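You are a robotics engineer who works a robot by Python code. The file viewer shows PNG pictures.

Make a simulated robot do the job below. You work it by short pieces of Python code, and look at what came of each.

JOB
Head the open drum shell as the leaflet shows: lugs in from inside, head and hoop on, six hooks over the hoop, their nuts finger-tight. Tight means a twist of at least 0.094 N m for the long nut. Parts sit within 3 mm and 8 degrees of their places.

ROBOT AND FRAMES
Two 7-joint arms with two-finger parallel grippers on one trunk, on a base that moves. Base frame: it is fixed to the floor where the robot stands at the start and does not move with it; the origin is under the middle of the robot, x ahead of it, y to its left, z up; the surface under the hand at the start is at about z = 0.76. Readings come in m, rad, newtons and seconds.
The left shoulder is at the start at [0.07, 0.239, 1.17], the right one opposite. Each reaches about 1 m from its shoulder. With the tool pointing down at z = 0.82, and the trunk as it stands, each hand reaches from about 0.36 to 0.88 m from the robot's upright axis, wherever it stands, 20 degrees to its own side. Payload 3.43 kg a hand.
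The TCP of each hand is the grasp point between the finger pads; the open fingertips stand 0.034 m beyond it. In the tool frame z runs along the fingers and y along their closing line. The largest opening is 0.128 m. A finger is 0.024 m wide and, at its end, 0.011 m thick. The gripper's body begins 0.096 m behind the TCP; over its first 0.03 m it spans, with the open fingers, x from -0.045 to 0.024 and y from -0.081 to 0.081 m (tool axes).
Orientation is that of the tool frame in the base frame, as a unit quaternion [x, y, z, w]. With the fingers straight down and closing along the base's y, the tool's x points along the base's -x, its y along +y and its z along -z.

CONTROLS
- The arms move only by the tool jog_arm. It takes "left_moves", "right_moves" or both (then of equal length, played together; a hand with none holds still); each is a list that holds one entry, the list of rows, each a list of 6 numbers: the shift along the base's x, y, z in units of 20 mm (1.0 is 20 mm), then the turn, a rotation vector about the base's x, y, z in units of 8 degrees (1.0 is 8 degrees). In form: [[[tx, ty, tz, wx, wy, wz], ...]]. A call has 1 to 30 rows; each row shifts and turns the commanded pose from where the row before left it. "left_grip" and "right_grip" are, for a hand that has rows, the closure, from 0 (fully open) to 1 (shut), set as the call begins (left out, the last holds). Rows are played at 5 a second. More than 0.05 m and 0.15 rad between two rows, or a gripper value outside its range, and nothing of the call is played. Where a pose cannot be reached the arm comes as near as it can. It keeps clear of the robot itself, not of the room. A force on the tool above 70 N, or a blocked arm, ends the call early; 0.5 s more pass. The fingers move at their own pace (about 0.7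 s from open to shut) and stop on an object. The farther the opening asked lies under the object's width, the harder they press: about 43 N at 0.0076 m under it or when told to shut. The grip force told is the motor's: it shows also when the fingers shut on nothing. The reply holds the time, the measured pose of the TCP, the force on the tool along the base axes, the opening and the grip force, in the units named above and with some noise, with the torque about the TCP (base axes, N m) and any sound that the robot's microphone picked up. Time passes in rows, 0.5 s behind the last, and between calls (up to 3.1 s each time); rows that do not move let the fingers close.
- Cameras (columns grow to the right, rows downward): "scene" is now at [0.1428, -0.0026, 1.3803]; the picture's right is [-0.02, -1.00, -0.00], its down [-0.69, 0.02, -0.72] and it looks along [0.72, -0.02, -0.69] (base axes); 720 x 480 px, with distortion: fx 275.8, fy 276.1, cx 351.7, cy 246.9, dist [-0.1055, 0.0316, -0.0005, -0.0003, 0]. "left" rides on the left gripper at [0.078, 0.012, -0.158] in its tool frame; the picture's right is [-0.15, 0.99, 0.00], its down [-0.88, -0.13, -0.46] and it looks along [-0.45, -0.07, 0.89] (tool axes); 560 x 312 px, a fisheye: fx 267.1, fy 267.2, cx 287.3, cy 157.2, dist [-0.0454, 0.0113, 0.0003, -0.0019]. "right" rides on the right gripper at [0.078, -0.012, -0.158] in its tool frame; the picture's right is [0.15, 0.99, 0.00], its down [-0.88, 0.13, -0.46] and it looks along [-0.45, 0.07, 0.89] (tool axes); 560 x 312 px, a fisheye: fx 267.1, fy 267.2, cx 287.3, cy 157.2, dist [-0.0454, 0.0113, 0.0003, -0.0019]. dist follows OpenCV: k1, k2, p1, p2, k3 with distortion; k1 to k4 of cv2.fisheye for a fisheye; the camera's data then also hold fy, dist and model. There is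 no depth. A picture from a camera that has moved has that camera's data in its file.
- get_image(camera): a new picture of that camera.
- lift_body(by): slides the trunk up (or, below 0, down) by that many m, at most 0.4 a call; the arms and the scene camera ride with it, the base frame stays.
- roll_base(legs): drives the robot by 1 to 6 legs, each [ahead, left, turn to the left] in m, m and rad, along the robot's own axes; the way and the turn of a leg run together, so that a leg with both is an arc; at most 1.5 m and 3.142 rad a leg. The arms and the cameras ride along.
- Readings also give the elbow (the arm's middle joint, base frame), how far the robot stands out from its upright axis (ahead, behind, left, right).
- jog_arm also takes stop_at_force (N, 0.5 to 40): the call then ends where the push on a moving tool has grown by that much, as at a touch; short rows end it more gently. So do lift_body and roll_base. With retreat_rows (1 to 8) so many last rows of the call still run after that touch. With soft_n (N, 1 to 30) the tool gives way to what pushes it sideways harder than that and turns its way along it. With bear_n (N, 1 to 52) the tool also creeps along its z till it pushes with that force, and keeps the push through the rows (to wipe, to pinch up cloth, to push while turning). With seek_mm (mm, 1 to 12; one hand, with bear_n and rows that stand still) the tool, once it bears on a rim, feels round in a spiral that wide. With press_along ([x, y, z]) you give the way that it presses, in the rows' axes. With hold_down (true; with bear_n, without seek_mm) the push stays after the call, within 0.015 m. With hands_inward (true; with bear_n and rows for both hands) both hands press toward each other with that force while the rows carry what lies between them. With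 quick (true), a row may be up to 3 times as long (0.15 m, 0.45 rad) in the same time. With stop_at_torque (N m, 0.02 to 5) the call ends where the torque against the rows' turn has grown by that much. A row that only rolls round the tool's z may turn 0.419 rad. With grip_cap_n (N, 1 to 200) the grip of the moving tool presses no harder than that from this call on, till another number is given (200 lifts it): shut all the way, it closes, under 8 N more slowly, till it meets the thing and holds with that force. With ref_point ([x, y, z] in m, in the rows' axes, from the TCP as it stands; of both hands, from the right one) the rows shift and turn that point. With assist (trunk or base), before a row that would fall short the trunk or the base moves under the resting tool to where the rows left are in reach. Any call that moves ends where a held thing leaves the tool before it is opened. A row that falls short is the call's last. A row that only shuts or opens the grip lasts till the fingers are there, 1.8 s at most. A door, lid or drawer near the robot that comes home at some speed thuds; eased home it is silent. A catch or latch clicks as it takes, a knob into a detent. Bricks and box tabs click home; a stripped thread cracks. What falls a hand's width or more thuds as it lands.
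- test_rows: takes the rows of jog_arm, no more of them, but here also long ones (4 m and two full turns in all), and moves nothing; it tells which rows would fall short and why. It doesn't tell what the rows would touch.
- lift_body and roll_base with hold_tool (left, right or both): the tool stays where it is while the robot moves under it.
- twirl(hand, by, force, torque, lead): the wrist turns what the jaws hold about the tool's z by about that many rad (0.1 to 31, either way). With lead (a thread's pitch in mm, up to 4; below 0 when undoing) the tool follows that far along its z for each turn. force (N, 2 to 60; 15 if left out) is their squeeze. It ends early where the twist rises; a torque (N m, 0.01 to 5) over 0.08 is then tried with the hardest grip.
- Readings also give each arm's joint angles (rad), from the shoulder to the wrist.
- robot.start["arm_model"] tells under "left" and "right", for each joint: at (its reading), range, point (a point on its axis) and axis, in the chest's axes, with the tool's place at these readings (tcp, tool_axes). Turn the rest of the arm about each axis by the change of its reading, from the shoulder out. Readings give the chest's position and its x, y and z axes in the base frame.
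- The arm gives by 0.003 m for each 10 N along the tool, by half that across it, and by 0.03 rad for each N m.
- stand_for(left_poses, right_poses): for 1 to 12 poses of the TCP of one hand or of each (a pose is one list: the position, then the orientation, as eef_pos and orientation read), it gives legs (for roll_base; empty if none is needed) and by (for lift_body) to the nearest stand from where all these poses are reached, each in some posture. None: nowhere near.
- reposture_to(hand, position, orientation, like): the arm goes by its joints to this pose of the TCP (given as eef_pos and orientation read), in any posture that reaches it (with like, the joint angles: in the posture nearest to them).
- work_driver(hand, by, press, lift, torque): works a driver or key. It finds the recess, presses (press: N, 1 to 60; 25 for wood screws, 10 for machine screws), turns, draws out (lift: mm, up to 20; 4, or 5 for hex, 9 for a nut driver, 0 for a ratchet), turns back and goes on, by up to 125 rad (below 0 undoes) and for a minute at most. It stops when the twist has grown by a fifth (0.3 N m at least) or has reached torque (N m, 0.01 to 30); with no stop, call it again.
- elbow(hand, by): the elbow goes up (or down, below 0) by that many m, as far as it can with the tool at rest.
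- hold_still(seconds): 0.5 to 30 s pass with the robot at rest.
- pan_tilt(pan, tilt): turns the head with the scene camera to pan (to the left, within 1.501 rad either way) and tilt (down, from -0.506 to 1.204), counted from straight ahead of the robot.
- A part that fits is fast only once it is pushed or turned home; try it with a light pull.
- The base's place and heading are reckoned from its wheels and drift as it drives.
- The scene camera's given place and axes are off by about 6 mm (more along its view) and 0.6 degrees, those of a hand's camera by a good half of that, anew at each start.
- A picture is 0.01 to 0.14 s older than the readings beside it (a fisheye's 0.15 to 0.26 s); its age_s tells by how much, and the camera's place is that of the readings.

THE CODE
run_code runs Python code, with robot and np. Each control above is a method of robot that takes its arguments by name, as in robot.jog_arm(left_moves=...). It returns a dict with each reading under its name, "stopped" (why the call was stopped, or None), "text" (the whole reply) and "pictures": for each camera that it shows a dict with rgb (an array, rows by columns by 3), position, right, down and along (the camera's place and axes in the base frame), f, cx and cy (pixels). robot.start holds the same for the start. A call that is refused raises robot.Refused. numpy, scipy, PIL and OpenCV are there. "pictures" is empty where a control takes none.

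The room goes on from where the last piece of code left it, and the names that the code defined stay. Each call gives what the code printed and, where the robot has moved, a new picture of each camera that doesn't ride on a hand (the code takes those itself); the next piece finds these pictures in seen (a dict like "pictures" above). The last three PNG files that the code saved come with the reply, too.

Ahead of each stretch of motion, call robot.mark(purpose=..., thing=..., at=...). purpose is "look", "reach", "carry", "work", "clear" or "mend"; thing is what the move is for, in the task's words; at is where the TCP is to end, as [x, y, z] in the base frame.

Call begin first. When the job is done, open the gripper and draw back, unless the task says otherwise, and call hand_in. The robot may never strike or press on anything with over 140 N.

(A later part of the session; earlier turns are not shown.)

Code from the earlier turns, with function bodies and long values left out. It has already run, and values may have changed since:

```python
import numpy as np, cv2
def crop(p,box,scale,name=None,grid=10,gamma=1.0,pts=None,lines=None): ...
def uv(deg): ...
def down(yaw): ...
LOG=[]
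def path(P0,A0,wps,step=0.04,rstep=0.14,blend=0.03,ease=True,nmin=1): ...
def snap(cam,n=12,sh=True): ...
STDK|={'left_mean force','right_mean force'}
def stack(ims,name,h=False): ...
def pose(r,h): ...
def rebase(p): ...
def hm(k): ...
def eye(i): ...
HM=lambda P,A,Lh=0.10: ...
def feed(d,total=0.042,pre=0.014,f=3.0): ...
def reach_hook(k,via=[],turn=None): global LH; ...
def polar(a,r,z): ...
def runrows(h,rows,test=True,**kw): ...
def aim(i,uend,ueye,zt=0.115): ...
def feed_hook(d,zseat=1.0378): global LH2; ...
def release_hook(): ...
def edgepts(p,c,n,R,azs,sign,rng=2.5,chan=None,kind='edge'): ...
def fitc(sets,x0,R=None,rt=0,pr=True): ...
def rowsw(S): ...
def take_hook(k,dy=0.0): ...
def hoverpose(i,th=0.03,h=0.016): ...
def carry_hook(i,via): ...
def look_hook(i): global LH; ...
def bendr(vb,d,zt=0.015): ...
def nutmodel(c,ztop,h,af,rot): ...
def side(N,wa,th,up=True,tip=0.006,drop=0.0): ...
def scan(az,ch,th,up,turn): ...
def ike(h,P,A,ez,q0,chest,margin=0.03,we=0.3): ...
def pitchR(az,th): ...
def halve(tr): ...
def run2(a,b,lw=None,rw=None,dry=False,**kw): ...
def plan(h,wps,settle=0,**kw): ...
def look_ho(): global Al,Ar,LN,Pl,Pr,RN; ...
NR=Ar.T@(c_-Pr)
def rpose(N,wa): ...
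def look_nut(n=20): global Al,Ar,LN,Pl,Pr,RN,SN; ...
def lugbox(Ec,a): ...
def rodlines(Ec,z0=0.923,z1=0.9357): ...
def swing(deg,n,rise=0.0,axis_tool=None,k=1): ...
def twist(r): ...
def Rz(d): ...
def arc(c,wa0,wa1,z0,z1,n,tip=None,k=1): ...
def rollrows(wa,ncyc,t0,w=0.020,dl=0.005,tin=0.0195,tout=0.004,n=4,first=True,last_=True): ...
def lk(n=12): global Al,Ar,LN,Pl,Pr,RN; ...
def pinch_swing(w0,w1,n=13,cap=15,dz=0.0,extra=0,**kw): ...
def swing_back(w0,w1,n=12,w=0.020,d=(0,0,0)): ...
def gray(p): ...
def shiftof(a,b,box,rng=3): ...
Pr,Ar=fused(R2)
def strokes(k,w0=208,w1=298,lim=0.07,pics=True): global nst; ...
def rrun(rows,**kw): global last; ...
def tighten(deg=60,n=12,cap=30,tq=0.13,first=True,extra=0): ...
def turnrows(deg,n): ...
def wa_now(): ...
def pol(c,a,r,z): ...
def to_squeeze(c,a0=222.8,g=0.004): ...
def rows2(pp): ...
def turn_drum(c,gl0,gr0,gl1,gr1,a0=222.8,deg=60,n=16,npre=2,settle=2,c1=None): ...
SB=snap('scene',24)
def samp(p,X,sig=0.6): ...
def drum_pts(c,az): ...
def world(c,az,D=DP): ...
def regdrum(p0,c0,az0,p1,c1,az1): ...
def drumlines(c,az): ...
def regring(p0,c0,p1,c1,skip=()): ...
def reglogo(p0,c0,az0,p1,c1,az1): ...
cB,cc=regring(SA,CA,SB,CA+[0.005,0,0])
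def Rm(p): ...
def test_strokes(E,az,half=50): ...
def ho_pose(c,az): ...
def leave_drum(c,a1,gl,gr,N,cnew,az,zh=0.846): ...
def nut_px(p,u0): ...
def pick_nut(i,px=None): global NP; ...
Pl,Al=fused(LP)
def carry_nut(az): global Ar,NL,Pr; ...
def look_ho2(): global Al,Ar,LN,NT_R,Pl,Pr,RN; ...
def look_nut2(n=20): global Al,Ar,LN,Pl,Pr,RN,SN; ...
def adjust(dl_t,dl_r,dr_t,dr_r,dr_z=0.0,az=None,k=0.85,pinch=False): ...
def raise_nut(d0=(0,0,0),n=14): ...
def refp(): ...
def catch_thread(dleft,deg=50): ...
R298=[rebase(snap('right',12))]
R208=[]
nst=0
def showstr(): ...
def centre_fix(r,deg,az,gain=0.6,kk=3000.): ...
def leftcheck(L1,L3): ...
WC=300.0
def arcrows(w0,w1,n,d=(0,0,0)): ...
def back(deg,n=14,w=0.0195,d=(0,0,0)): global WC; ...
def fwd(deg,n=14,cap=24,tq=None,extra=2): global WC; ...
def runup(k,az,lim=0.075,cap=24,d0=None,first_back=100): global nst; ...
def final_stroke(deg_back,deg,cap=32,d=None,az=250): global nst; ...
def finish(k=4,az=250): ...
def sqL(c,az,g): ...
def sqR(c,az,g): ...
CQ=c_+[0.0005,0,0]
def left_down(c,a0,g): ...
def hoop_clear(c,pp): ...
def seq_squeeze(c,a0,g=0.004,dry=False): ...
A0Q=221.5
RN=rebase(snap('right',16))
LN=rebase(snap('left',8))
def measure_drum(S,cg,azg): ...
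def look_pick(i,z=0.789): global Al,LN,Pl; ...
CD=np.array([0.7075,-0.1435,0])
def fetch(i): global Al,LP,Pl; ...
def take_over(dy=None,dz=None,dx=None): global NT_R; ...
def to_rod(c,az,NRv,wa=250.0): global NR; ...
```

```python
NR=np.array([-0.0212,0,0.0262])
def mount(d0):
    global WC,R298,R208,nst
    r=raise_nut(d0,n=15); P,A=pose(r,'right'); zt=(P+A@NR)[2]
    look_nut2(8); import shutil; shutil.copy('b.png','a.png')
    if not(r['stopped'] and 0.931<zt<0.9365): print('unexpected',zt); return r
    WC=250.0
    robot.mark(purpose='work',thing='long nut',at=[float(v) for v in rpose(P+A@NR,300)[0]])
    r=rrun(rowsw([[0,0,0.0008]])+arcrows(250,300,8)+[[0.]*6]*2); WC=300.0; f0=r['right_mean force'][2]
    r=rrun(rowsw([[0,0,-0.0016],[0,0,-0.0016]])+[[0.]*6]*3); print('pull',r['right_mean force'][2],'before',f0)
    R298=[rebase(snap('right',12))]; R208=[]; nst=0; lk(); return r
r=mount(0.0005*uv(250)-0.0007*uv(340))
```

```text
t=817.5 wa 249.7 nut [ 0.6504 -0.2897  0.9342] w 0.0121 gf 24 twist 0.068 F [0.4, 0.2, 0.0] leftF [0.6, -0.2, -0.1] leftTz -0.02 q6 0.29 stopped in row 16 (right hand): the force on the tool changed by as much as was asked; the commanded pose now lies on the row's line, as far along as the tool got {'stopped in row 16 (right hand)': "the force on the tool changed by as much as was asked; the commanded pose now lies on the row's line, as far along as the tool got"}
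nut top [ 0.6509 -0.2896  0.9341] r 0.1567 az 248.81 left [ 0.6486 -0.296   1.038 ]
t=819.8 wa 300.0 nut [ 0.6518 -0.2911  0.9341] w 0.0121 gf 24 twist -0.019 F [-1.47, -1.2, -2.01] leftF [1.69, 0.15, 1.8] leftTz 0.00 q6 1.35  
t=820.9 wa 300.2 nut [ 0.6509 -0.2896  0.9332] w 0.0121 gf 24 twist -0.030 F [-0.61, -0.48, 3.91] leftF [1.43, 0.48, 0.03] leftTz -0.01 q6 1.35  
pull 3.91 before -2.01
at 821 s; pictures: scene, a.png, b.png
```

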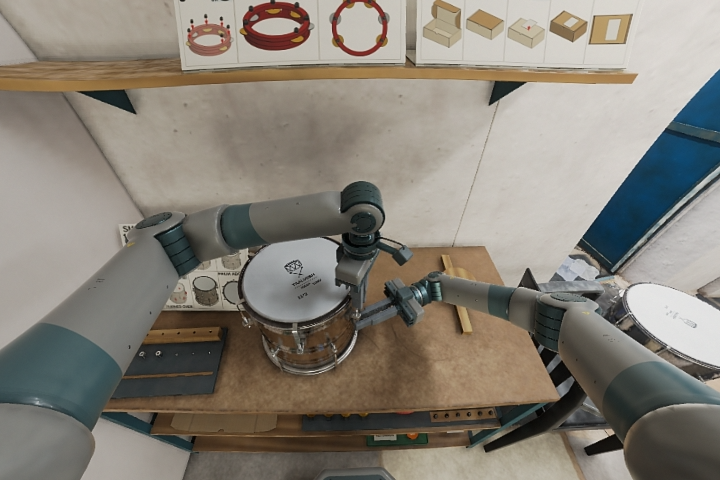

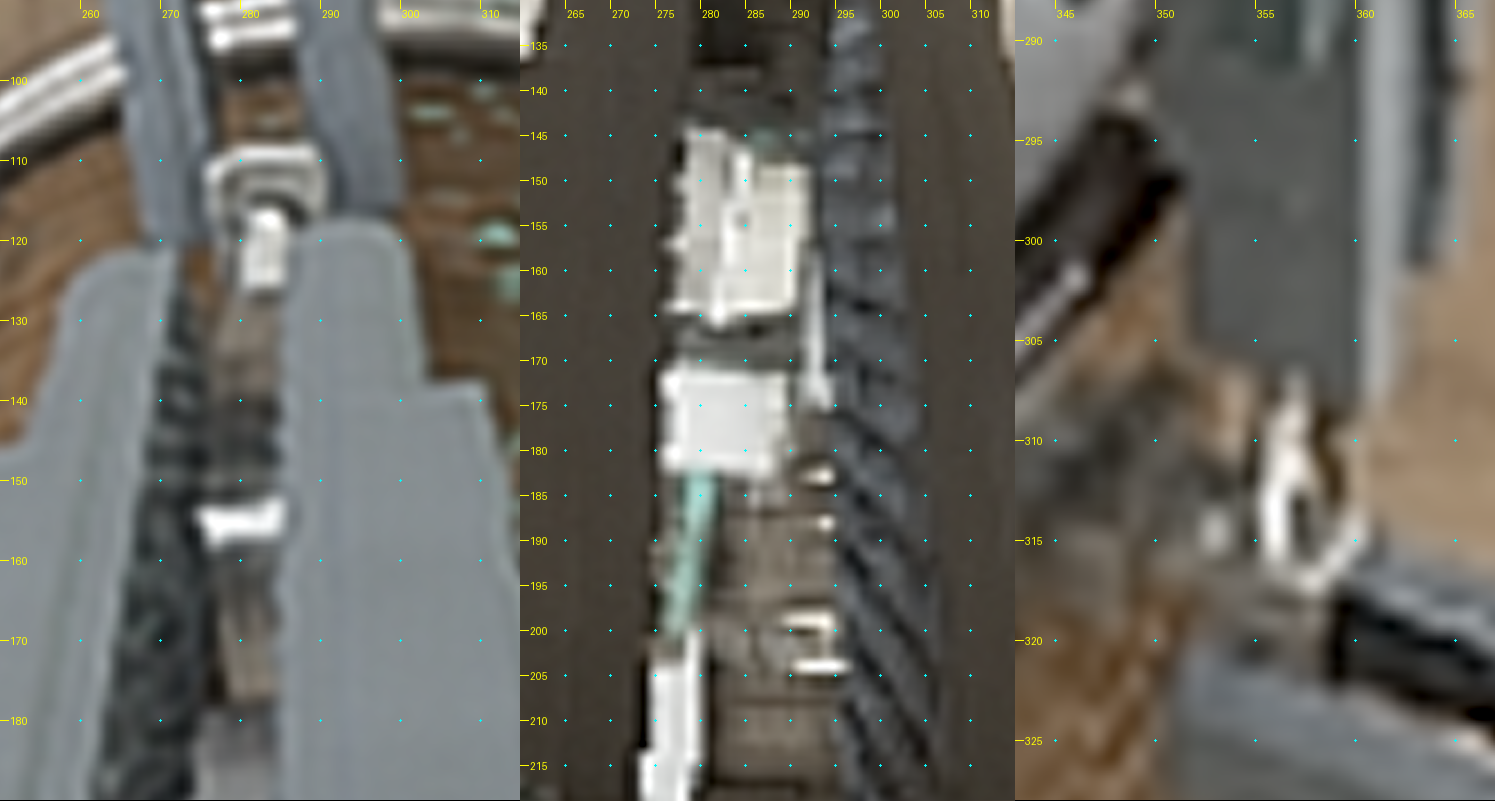

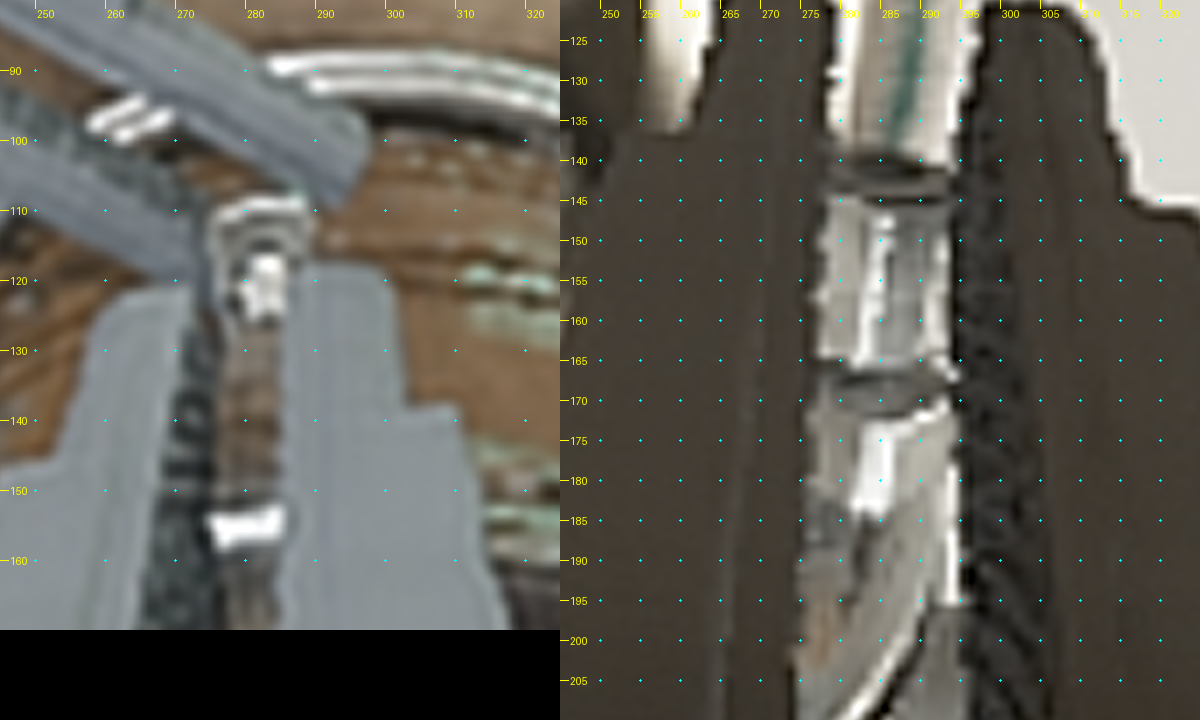

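```python
r=runup(8,249,d0=(-0.0002,-0.0004,0.0036),lim=0.08); showstr(); print([LOG[i]['right_elbow'] for i in (-2,-1)],[LOG[i]['right_joint angles'] for i in (-2,-1)])
```

```text
t=825.7 wa 199.9 nut [ 0.6515 -0.2891  0.9353] w 0.0193 gf 0 twist 0.009 F [-0.1, -0.4, -0.4] leftF [0.2, 0.0, 0.4] leftTz 0.02 q6 -0.07  
t=829.6 wa 299.9 nut [ 0.6504 -0.2892  0.9354] w 0.0122 gf 23 twist -0.020 F [-1.47, -0.52, 0.39] leftF [2.02, 0.57, 0.14] leftTz 0.00 q6 1.40  
t=833.4 wa 200.0 nut [ 0.6507 -0.2898  0.9352] w 0.0191 gf 0 twist -0.029 F [-0.2, 0.7, 0.1] leftF [-0.2, -0.1, 0.5] leftTz -0.02 q6 -0.07  
t=837.4 wa 299.8 nut [ 0.6501 -0.2904  0.9347] w 0.0123 gf 24 twist 0.007 F [-1.64, -1.21, 1.08] leftF [1.51, 0.84, -0.15] leftTz 0.00 q6 1.40  
t=841.3 wa 200.0 nut [ 0.6521 -0.2909  0.9336] w 0.0194 gf 0 twist 0.013 F [0.1, -0.5, -0.5] leftF [-0.4, 0.3, -0.6] leftTz -0.01 q6 -0.06  
t=845.1 wa 300.1 nut [ 0.6528 -0.2916  0.9342] w 0.0122 gf 25 twist 0.002 F [-2.02, -0.95, 0.04] leftF [2.19, 0.57, 0.08] leftTz 0.05 q6 1.41  
t=849.0 wa 199.9 nut [ 0.6515 -0.2888  0.9328] w 0.0194 gf 0 twist -0.015 F [-1.1, 0.6, 0.0] leftF [-0.6, 0.0, -0.7] leftTz 0.03 q6 -0.06  
t=853.0 wa 299.8 nut [ 0.6518 -0.2925  0.9339] w 0.0125 gf 26 twist -0.018 F [-2.53, -0.75, -0.41] leftF [2.13, 0.41, -0.13] leftTz -0.01 q6 1.38  
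t=857.3 wa 199.8 nut [ 0.6517 -0.2894  0.9345] w 0.0193 gf 0 twist -0.006 F [-0.1, 0.2, -0.2] leftF [0.0, -0.2, 0.5] leftTz -0.01 q6 -0.07  
t=861.1 wa 299.7 nut [ 0.651  -0.2901  0.9343] w 0.0124 gf 22 twist -0.017 F [-1.7, 0.92, 1.34] leftF [1.9, 0.44, 0.17] leftTz -0.01 q6 1.41  
t=865.3 wa 200.0 nut [ 0.6501 -0.2898  0.9336] w 0.0202 gf 0 twist -0.008 F [0.4, 1.3, -0.8] leftF [-1.2, 1.1, -0.2] leftTz 0.01 q6 -0.07  
t=869.5 wa 300.0 nut [ 0.6511 -0.2922  0.9343] w 0.0123 gf 25 twist 0.034 F [-1.97, -0.83, 0.44] leftF [1.91, 0.4, -0.09] leftTz 0.04 q6 1.41  
t=873.3 wa 200.1 nut [ 0.6518 -0.2917  0.9337] w 0.0196 gf 0 twist 0.025 F [-0.3, 0.1, -0.2] leftF [-0.2, 0.3, -0.9] leftTz -0.01 q6 -0.08  
t=877.1 wa 299.8 nut [ 0.6513 -0.2933  0.9338] w 0.0124 gf 25 twist -0.033 F [-2.33, 0.0, 0.01] leftF [2.11, 0.13, 0.14] leftTz 0.02 q6 1.40  
t=881.4 wa 200.0 nut [ 0.65   -0.2899  0.934 ] w 0.0191 gf 0 twist -0.022 F [-0.2, 0.4, -1.1] leftF [0.6, 0.0, 0.1] leftTz -0.01 q6 -0.06  
t=885.1 wa 299.8 nut [ 0.6508 -0.2916  0.9337] w 0.0126 gf 26 twist -0.007 F [-1.21, -0.74, 0.76] leftF [1.47, 0.2, 0.39] leftTz 0.01 q6 1.40  
strokes 8
[[0.0941, -0.5132, 0.927], [0.5294, -0.6933, 1.0642]] [[-0.377, -0.105, -0.347, 1.951, -0.738, -0.063, 0.52], [0.794, 0.475, -1.286, 1.063, -0.49, 1.401, 1.154]]
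at 885 s; pictures: scene, b.png, a.png
```

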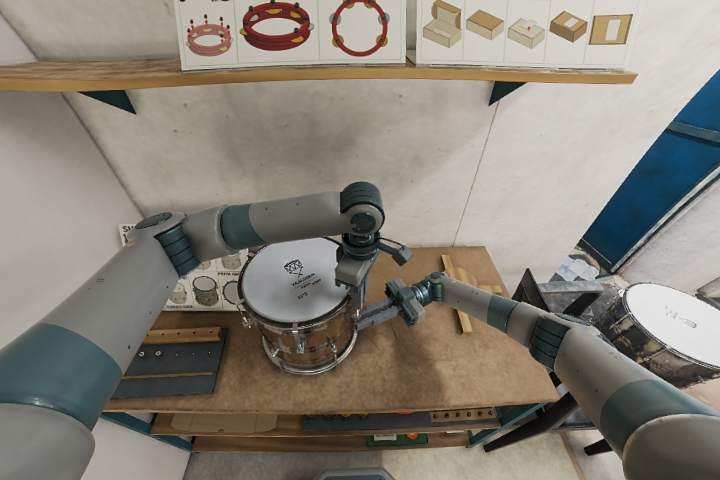

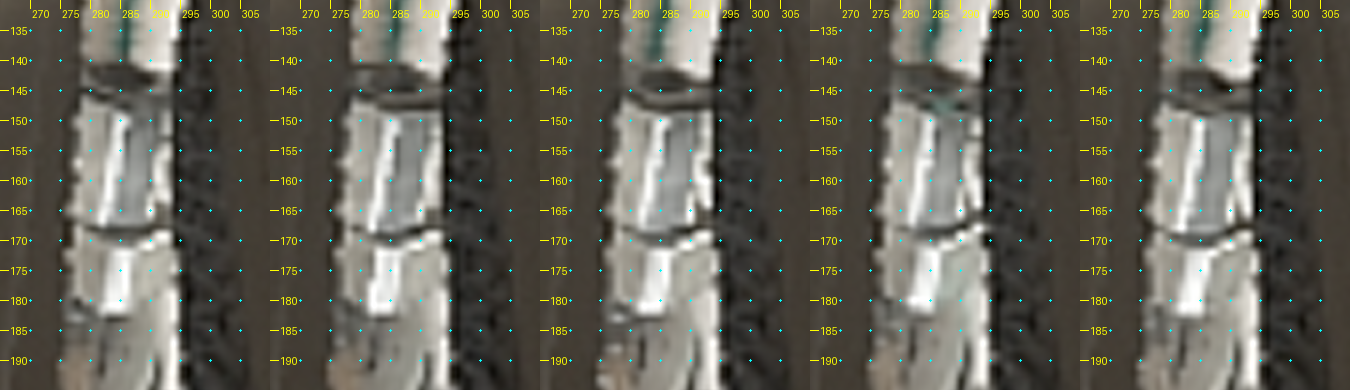

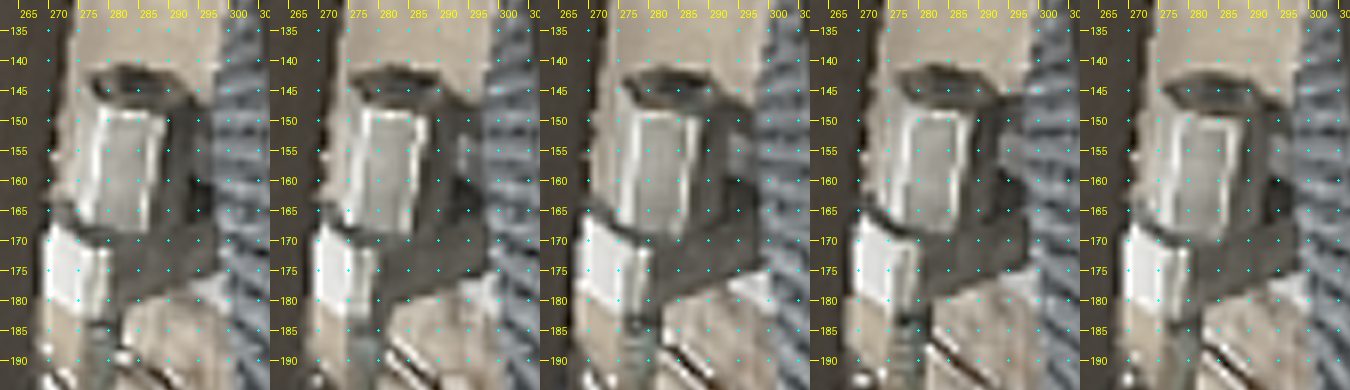

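```python
r=runup(6,249,d0=(-0.0003,-0.0002,0.0016),lim=0.06); showstr()
```

```text
t=889.0 wa 200.2 nut [ 0.6494 -0.2902  0.9353] w 0.0191 gf 0 twist -0.021 F [1.0, 0.8, -0.1] leftF [0.3, 0.1, 0.6] leftTz 0.03 q6 -0.07  
t=893.2 wa 300.1 nut [ 0.6509 -0.2933  0.9354] w 0.0121 gf 25 twist 0.002 F [-1.3, -0.65, 2.17] leftF [1.97, 0.37, 0.07] leftTz 0.03 q6 1.40  
t=897.1 wa 199.9 nut [ 0.6514 -0.2907  0.9347] w 0.0192 gf 0 twist 0.003 F [0.1, -0.5, 0.1] leftF [0.2, 0.4, 0.1] leftTz 0.01 q6 -0.07  
t=901.1 wa 299.8 nut [ 0.6496 -0.2935  0.9361] w 0.0124 gf 25 twist -0.016 F [-0.46, -0.4, 2.33] leftF [0.84, 0.61, 0.01] leftTz -0.01 q6 1.38  
t=904.8 wa 200.0 nut [ 0.6519 -0.2928  0.935 ] w 0.0193 gf 0 twist -0.034 F [0.1, 1.0, -0.3] leftF [0.2, 1.3, 0.5] leftTz -0.04 q6 -0.07  
t=908.6 wa 299.7 nut [ 0.6516 -0.291   0.9359] w 0.0121 gf 25 twist -0.032 F [-0.53, 0.77, 1.5] leftF [1.71, -0.02, -0.3] leftTz 0.01 q6 1.38  
t=912.9 wa 200.0 nut [ 0.6507 -0.2907  0.9347] w 0.0194 gf 0 twist 0.026 F [0.1, -0.2, -0.1] leftF [1.3, 0.4, 0.1] leftTz -0.01 q6 -0.08  
t=916.9 wa 300.0 nut [ 0.6508 -0.2931  0.9342] w 0.0119 gf 25 twist -0.062 F [0.43, -0.92, 0.42] leftF [0.8, 0.8, -0.11] leftTz 0.02 q6 1.40  
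t=920.7 wa 200.0 nut [ 0.6492 -0.2923  0.9361] w 0.0192 gf 0 twist -0.010 F [-0.3, 0.3, -0.5] leftF [1.1, -1.3, -0.5] leftTz -0.02 q6 -0.07  
t=924.4 wa 299.5 nut [ 0.6525 -0.291   0.9363] w 0.0138 gf 23 twist -0.075 F [-0.36, -1.31, 0.62] leftF [0.75, -0.26, -0.01] leftTz 0.04 q6 1.38  
halt
strokes 13
at 924 s; pictures: scene, b.png, a.png
```

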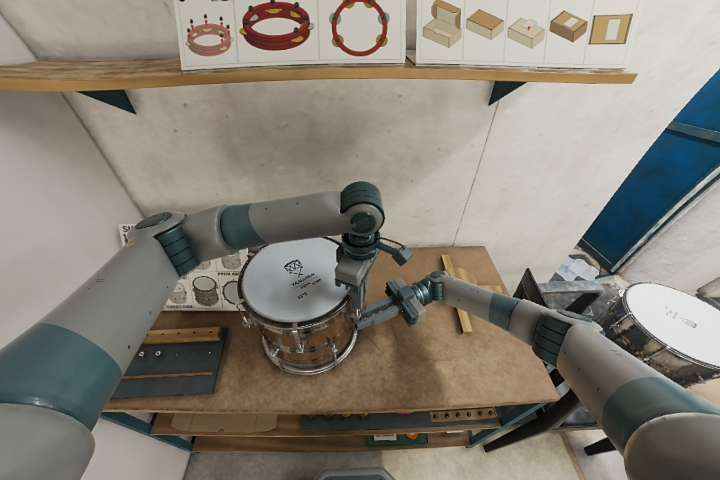

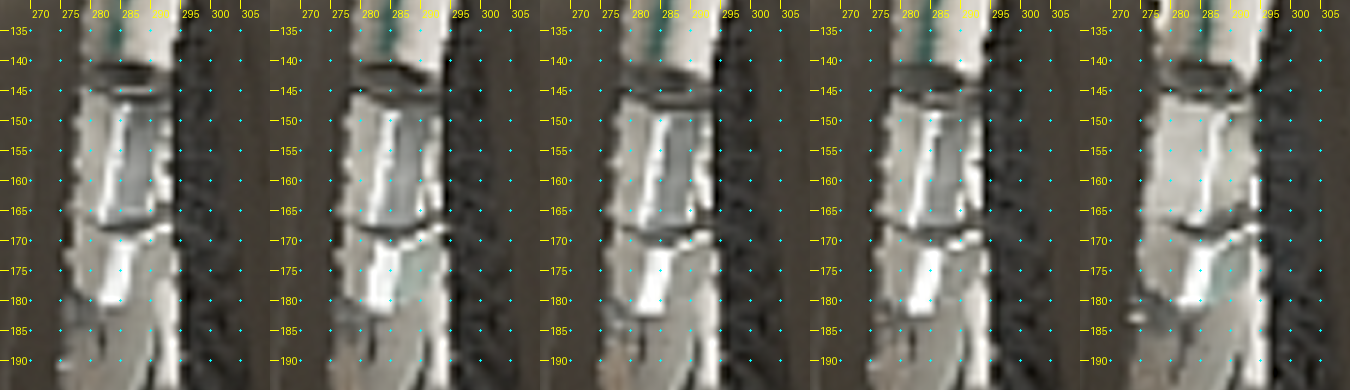

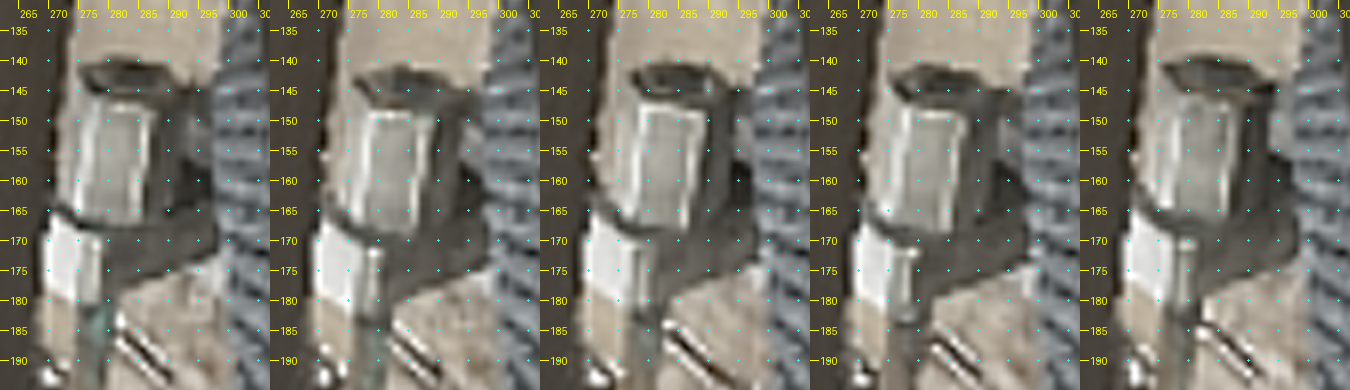

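```python
r=final_stroke(80,80,az=249)
if twist(r)>-0.135 and not r['stopped'] and r['right_gripper_width']<0.0129: r=finish(3,az=249)
showstr()
```

```text
t=928.0 wa 219.9 nut [ 0.6516 -0.2926  0.9353] w 0.0194 gf 0 twist 0.033 F [-0.9, 0.1, 0.0] leftF [1.0, 0.5, -0.1] leftTz -0.01 q6 -0.09  
t=932.2 wa 299.5 nut [ 0.6516 -0.292   0.936 ] w 0.0124 gf 29 twist -0.001 F [-0.4, -0.89, -0.15] leftF [0.7, -0.2, -0.1] leftTz 0.06 q6 1.38  
   twist right -0.001, left Tz 0.06 [-0.06, -0.06, 0.02] [-1.7, -1.1, -2.1] []
t=935.6 wa 239.9 nut [ 0.6516 -0.2924  0.9354] w 0.0191 gf 0 twist 0.002 F [0.1, 0.0, -0.3] leftF [1.4, 0.6, -0.4] leftTz -0.01 q6 0.14  
t=938.8 wa 299.6 nut [ 0.6521 -0.2927  0.9362] w 0.0124 gf 26 twist -0.084 F [1.78, 1.21, 4.33] leftF [1.11, -1.34, 0.04] leftTz 0.02 q6 1.38  
   twist right -0.084, left Tz 0.02 [0.05, 0.08, -0.14] [1.8, 2.2, 4.5] []
t=942.4 wa 239.9 nut [ 0.65   -0.2918  0.9355] w 0.0194 gf 0 twist 0.016 F [0.2, -0.1, 0.0] leftF [1.0, 1.0, 0.5] leftTz -0.03 q6 0.13  
t=945.8 wa 299.5 nut [ 0.6509 -0.2935  0.9356] w 0.0123 gf 26 twist -0.126 F [0.77, -0.27, 0.45] leftF [1.07, -0.12, -0.2] leftTz 0.01 q6 1.37  
   twist right -0.126, left Tz 0.01 [-0.01, 0.09, -0.14] [1.5, -0.7, 1.1] []
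t=948.8 wa 239.9 nut [ 0.6499 -0.2925  0.9347] w 0.0192 gf 0 twist 0.004 F [-0.8, -0.2, 0.2] leftF [1.0, 0.5, 0.5] leftTz -0.02 q6 0.14  
t=952.5 wa 300.2 nut [ 0.6501 -0.292   0.9354] w 0.0125 gf 25 twist 0.024 F [-1.56, -0.8, 0.1] leftF [1.77, -0.82, 0.12] leftTz -0.06 q6 1.38  
   twist right 0.024, left Tz -0.06 [-0.01, -0.02, 0.07] [-1.4, -1.1, -0.2] []
strokes 17
at 952 s; pictures: scene, b.png, a.png
```

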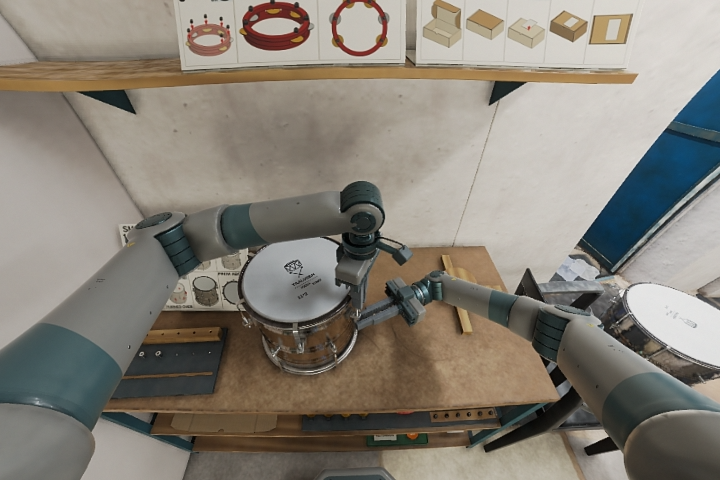

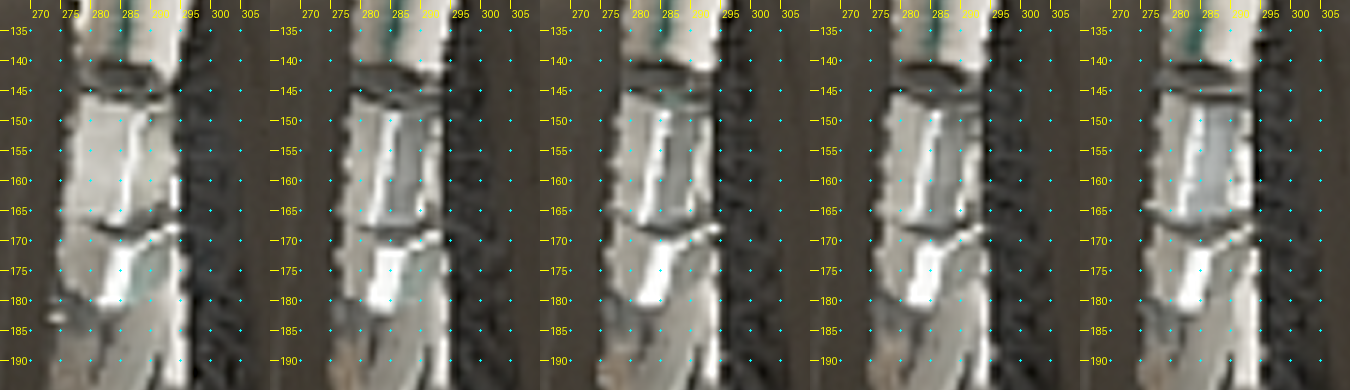

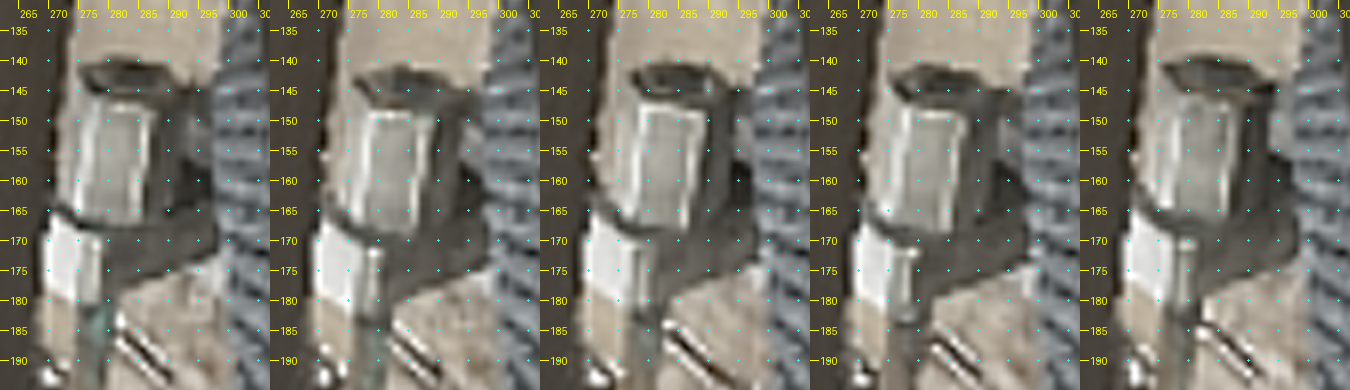

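```python
print(sorted(set(k for r_ in LOG[-10:] for k in r_ if k not in STDK)))
print([l for r_ in LOG[-4:] for l in r_['text'].split('\n') if any(w in l for w in ('sound','heard','crack','click','thud'))])
print([l for r_ in LOG for l in r_['text'].split('\n') if any(w in l for w in ('sound','heard','crack','click','thud'))])
def probe(deg=7):
    global WC
    r=rrun(arcrows(WC,WC+deg,3)+[[0.]*6]*3); WC+=deg
    print('   ',r['right_ft_torque'],r['left_ft_torque']); return r
r=probe(7); R298.append(rebase(snap('right',12))); showstr()
```

```text
[]
[]
['heard: thud']
t=953.7 wa 306.4 nut [ 0.6518 -0.2937  0.9351] w 0.0124 gf 25 twist -0.067 F [0.27, -1.46, 0.55] leftF [1.38, -0.86, -0.2] leftTz -0.02 q6 1.54  
    [-0.02, -0.01, -0.05] [0.05, -0.14, -0.02]
strokes 17
at 954 s; pictures: scene, b.png, a.png
```

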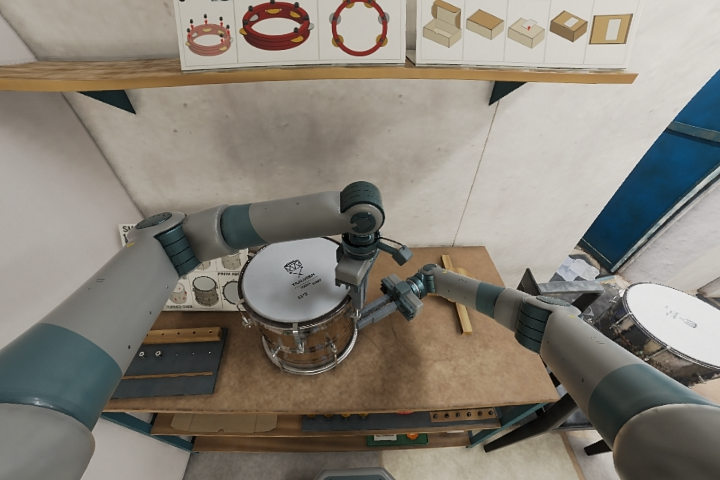

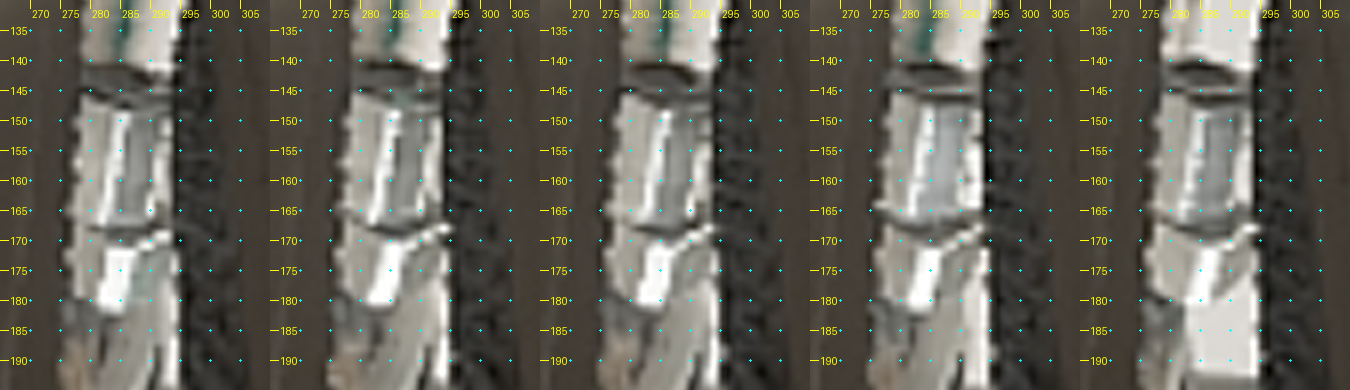

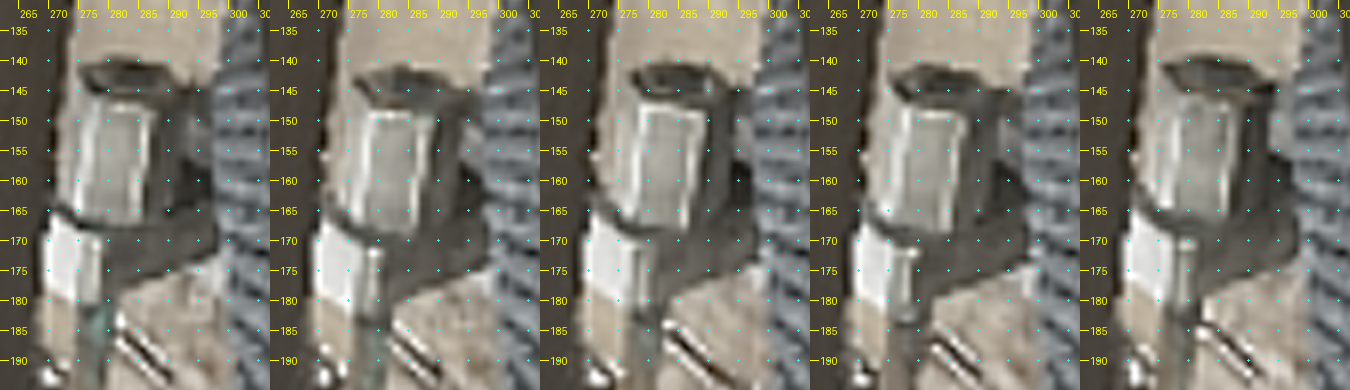

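```python
r=rrun(arcrows(WC,WC+6,3)+[[0.]*6]*3,right_grip=1.0,grip_cap_n=40); WC+=6
print(r['right_ft_torque'],r['right_ft_force'],r['left_ft_torque'],[l for l in r['text'].split('\n') if 'heard' in l])
R298.append(rebase(snap('right',12))); showstr()
```

```text
t=955.0 wa 312.6 nut [ 0.6527 -0.2932  0.9356] w 0.0120 gf 43 twist -0.100 F [0.53, -2.26, 1.23] leftF [1.45, -1.22, 0.13] leftTz 0.05 q6 1.69  
[0.12, -0.01, -0.07] [0.8, -1.3, 1.3] [0.01, -0.12, 0.05] []
strokes 17
at 955 s; pictures: scene, b.png, a.png
```

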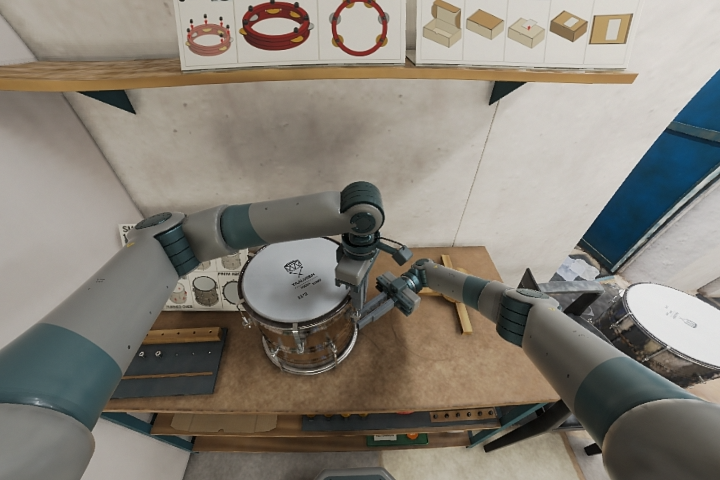

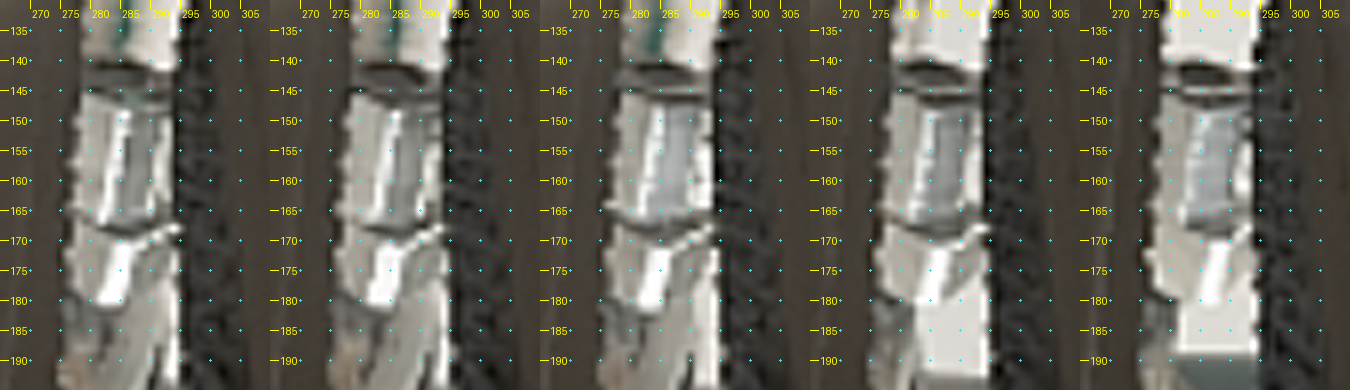

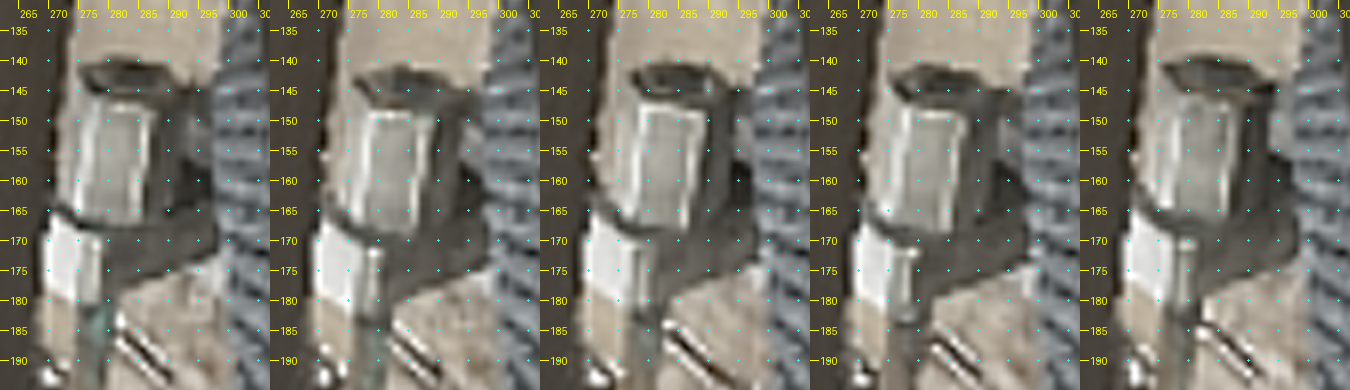

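```python
def hard_stroke(w0,w1=300.0,d=(0,0,0)):
    global nst
    r=back(WC-w0,n=max(6,int((WC-w0)/7.2)+1),d=d)
    r=fwd(w1-w0,n=max(7,int((w1-w0)/5)+1),cap=45,tq=0.32,extra=2); nst+=1; R298.append(rebase(snap('right',8)))
    print('   twist right %.3f, left Tz %.2f'%(twist(r),r['left_ft_torque'][2]), r['right_ft_torque'],r['right_ft_force'],[l for l in r['text'].split('\n') if 'heard' in l]); return r
r=hard_stroke(249.0); showstr()
```

```text
t=957.9 wa 248.9 nut [ 0.6519 -0.2933  0.9354] w 0.0189 gf 0 twist -0.023 F [-0.2, -1.3, 0.7] leftF [2.4, 0.6, 0.1] leftTz -0.06 q6 0.29  
t=962.5 wa 300.0 nut [ 0.6516 -0.2924  0.9366] w 0.0121 gf 43 twist 0.084 F [-0.01, -0.44, 0.0] leftF [2.58, -0.68, -0.11] leftTz 0.01 q6 1.38  
   twist right 0.084, left Tz 0.01 [-0.04, -0.04, 0.09] [-1.0, -2.7, 0.2] []
strokes 18
at 963 s; pictures: scene, b.png, a.png
```

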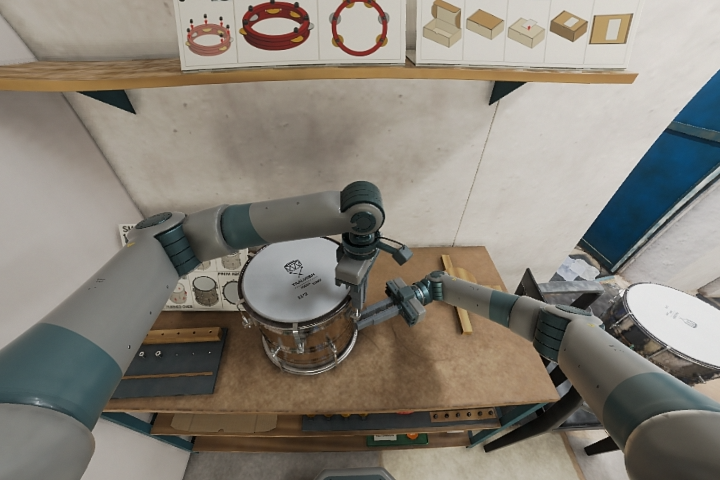

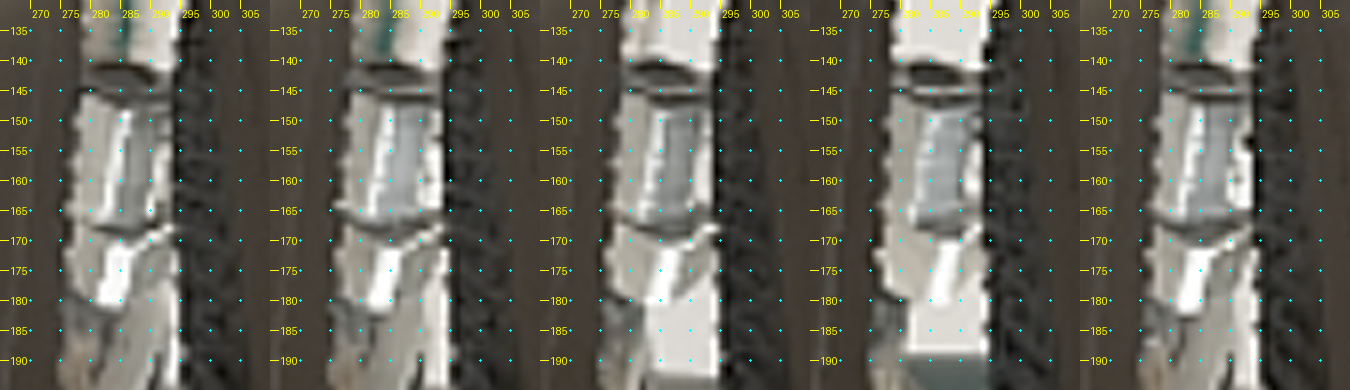

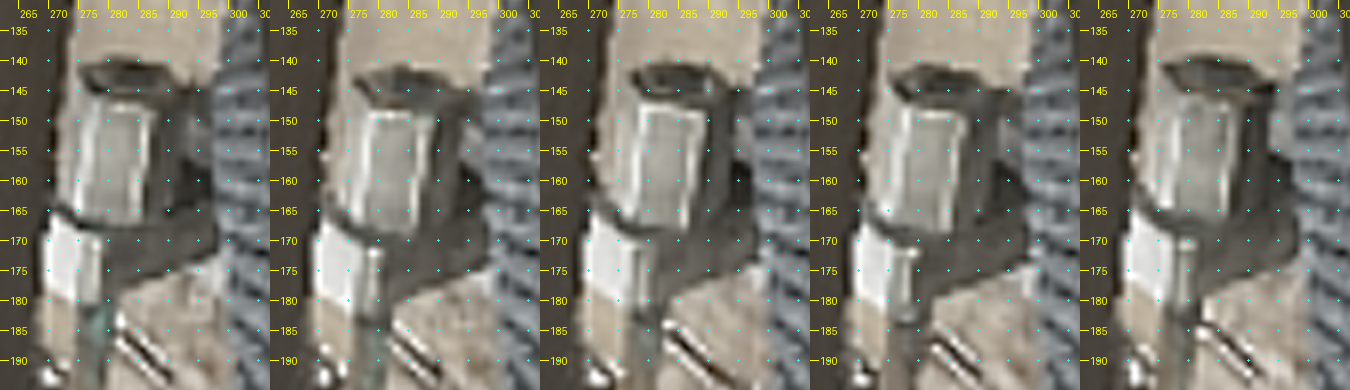

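```python
r=back(WC-246,n=8)
r=rrun([[0.]*6]+arcrows(246,261,4)+[[0.]*6]*2,right_grip=1.0,grip_cap_n=45); WC=261.0
print(r['right_ft_torque'],r['right_ft_force'],r['left_ft_torque'],[l for l in r['text'].split('\n') if 'heard' in l])
lk()
```

```text
t=965.7 wa 246.2 nut [ 0.6515 -0.2931  0.9359] w 0.0193 gf 0 twist -0.006 F [0.6, 1.0, 0.1] leftF [1.0, 0.4, 0.2] leftTz -0.05 q6 0.23  
t=967.4 wa 260.1 nut [ 0.6518 -0.2929  0.9353] w 0.0124 gf 43 twist -0.309 F [-1.11, 0.14, -0.02] leftF [3.86, -0.93, 0.31] leftTz 0.17 q6 0.50  
[0.06, -0.02, -0.28] [-0.9, 0.4, 0.3] [0.0, -0.19, 0.17] []
at 967 s; pictures: scene, b.png
```

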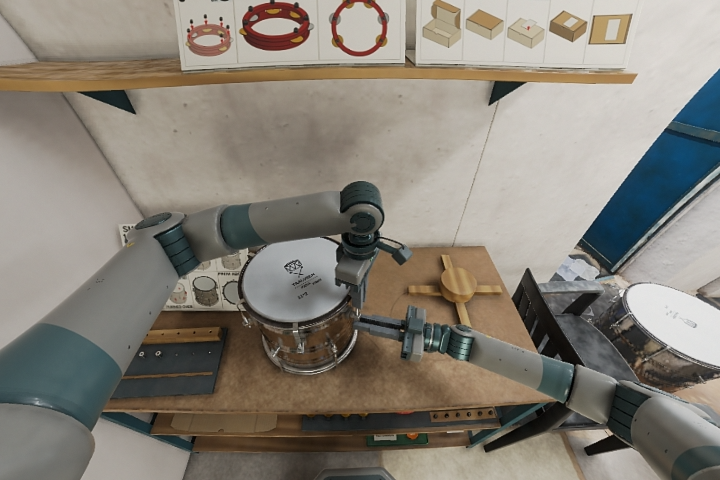

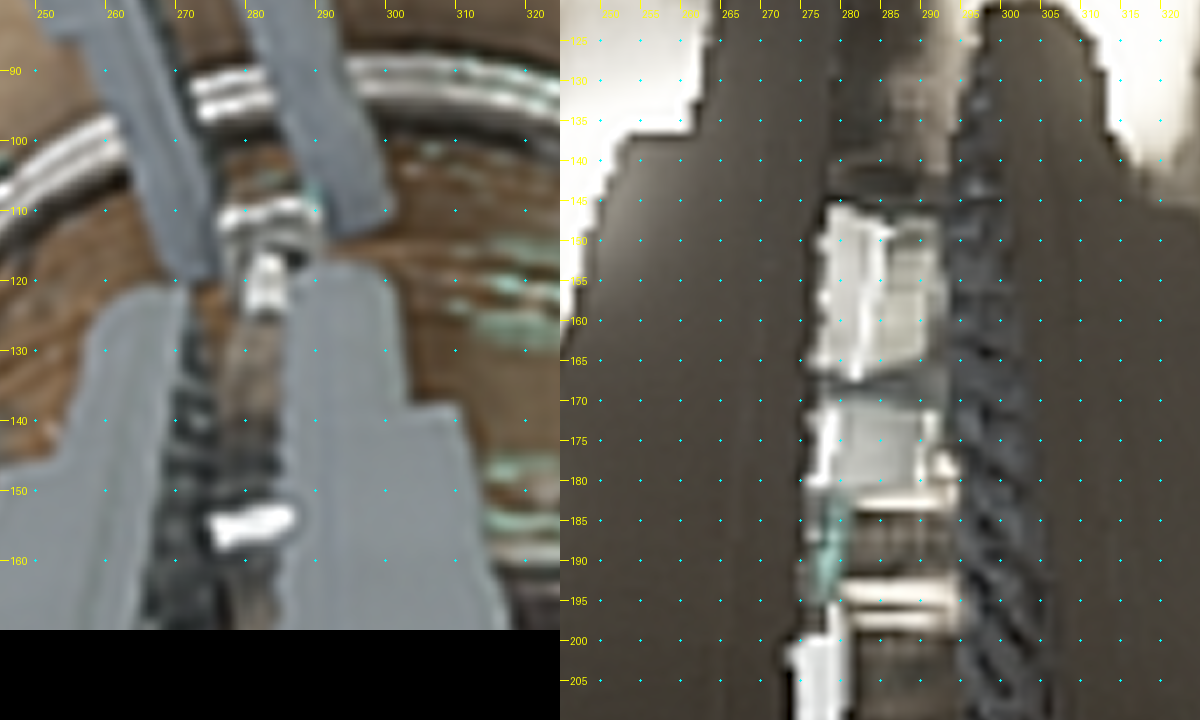

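```python
def next_squeeze(cg,a0=221.5):
    global CQ,A0Q,LN,RN
    S3=snap('scene',16); c_,cc=regring(SB,cB,S3,cg,skip=[(225,330)]); print(c_,cc)
    CQ=c_+[0.0005,0,0]; A0Q=a0
    t=seq_squeeze(CQ,A0Q,dry=True); print(t); assert t.strip()=='every row is in reach'
    r=seq_squeeze(CQ,A0Q)
    eL=pose(r,'left')[0]-sqL(CQ,A0Q-180,0.004)[0]; eR=pose(r,'right')[0]-sqR(CQ,A0Q,0.004)[0]; print(eL,eR)
    LN=rebase(snap('left',8)); RN=rebase(snap('right',16))
    stack([crop(LN,(140,40,440,200),3,grid=50,gamma=0.8),crop(RN,(140,50,440,220),3,grid=50,gamma=0.8)],'a.png')
    crop(RN,(160,55,235,200),5,name='b.png',grid=10,gamma=0.7)
    return 0.004+eL@uv(A0Q-180),0.004+eR@uv(A0Q)
GL,GR=next_squeeze(CD); print(GL,GR)
```

```text
[ 0.7068 -0.1435  0.    ] 0.8522180118181952
[0.0399 0.0287 0.0125 0.0063 0.0071 0.0098 0.0116]
every row is in reach
t=969.9 stop=None
 left P=[ 0.6483 -0.295   1.087 ] z=[ 0.003  0.007 -1.   ] x=[-0.344 -0.939 -0.007] F=[-0.1, 0.2, -0.2] T=[0.03, 0.03, 0.0] w=0.0498 gf=0.2 q=[1.398, 0.239, -1.391, 1.864, 1.442, -1.754, 2.714] elb=[0.5857, 0.0364, 1.267]
 right P=[ 0.6389 -0.3607  0.9139] z=[0.159 0.987 0.002] x=[ 0.     0.002 -1.   ] F=[-0.7, -0.9, 0.6] T=[0.01, -0.01, 0.0] w=0.0214 gf=0.0 q=[0.419, 0.803, -1.107, 1.686, -0.229, 0.576, 0.915] elb=[0.3962, -0.8282, 1.0478]
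t=974.4 stop=None
 left P=[ 0.8274 -0.037   0.9856] z=[-0.324 -0.28  -0.904] x=[-0.678 -0.597  0.428] F=[-0.4, 0.0, -0.2] T=[-0.02, -0.01, 0.01] w=0.0498 gf=0.1 q=[1.309, 0.346, -1.3, 0.71, 1.637, -1.749, 0.981] elb=[0.5665, 0.0783, 1.2338]
 right P=[ 0.5802 -0.255   0.9591] z=[ 0.739  0.674 -0.008] x=[-0.005 -0.007 -1.   ] F=[0.2, 0.1, -0.7] T=[0.01, 0.0, 0.02] w=0.0502 gf=0.1 q=[-0.183, 0.307, -0.7, 2.133, -0.431, -0.264, 0.525] elb=[0.1821, -0.6671, 0.9176]
[-0.0004 -0.0001 -0.0002] [-0.      0.0009 -0.0009]
0.0036248671614522 0.003445288357129279
at 974 s; pictures: scene, a.png, b.png
```

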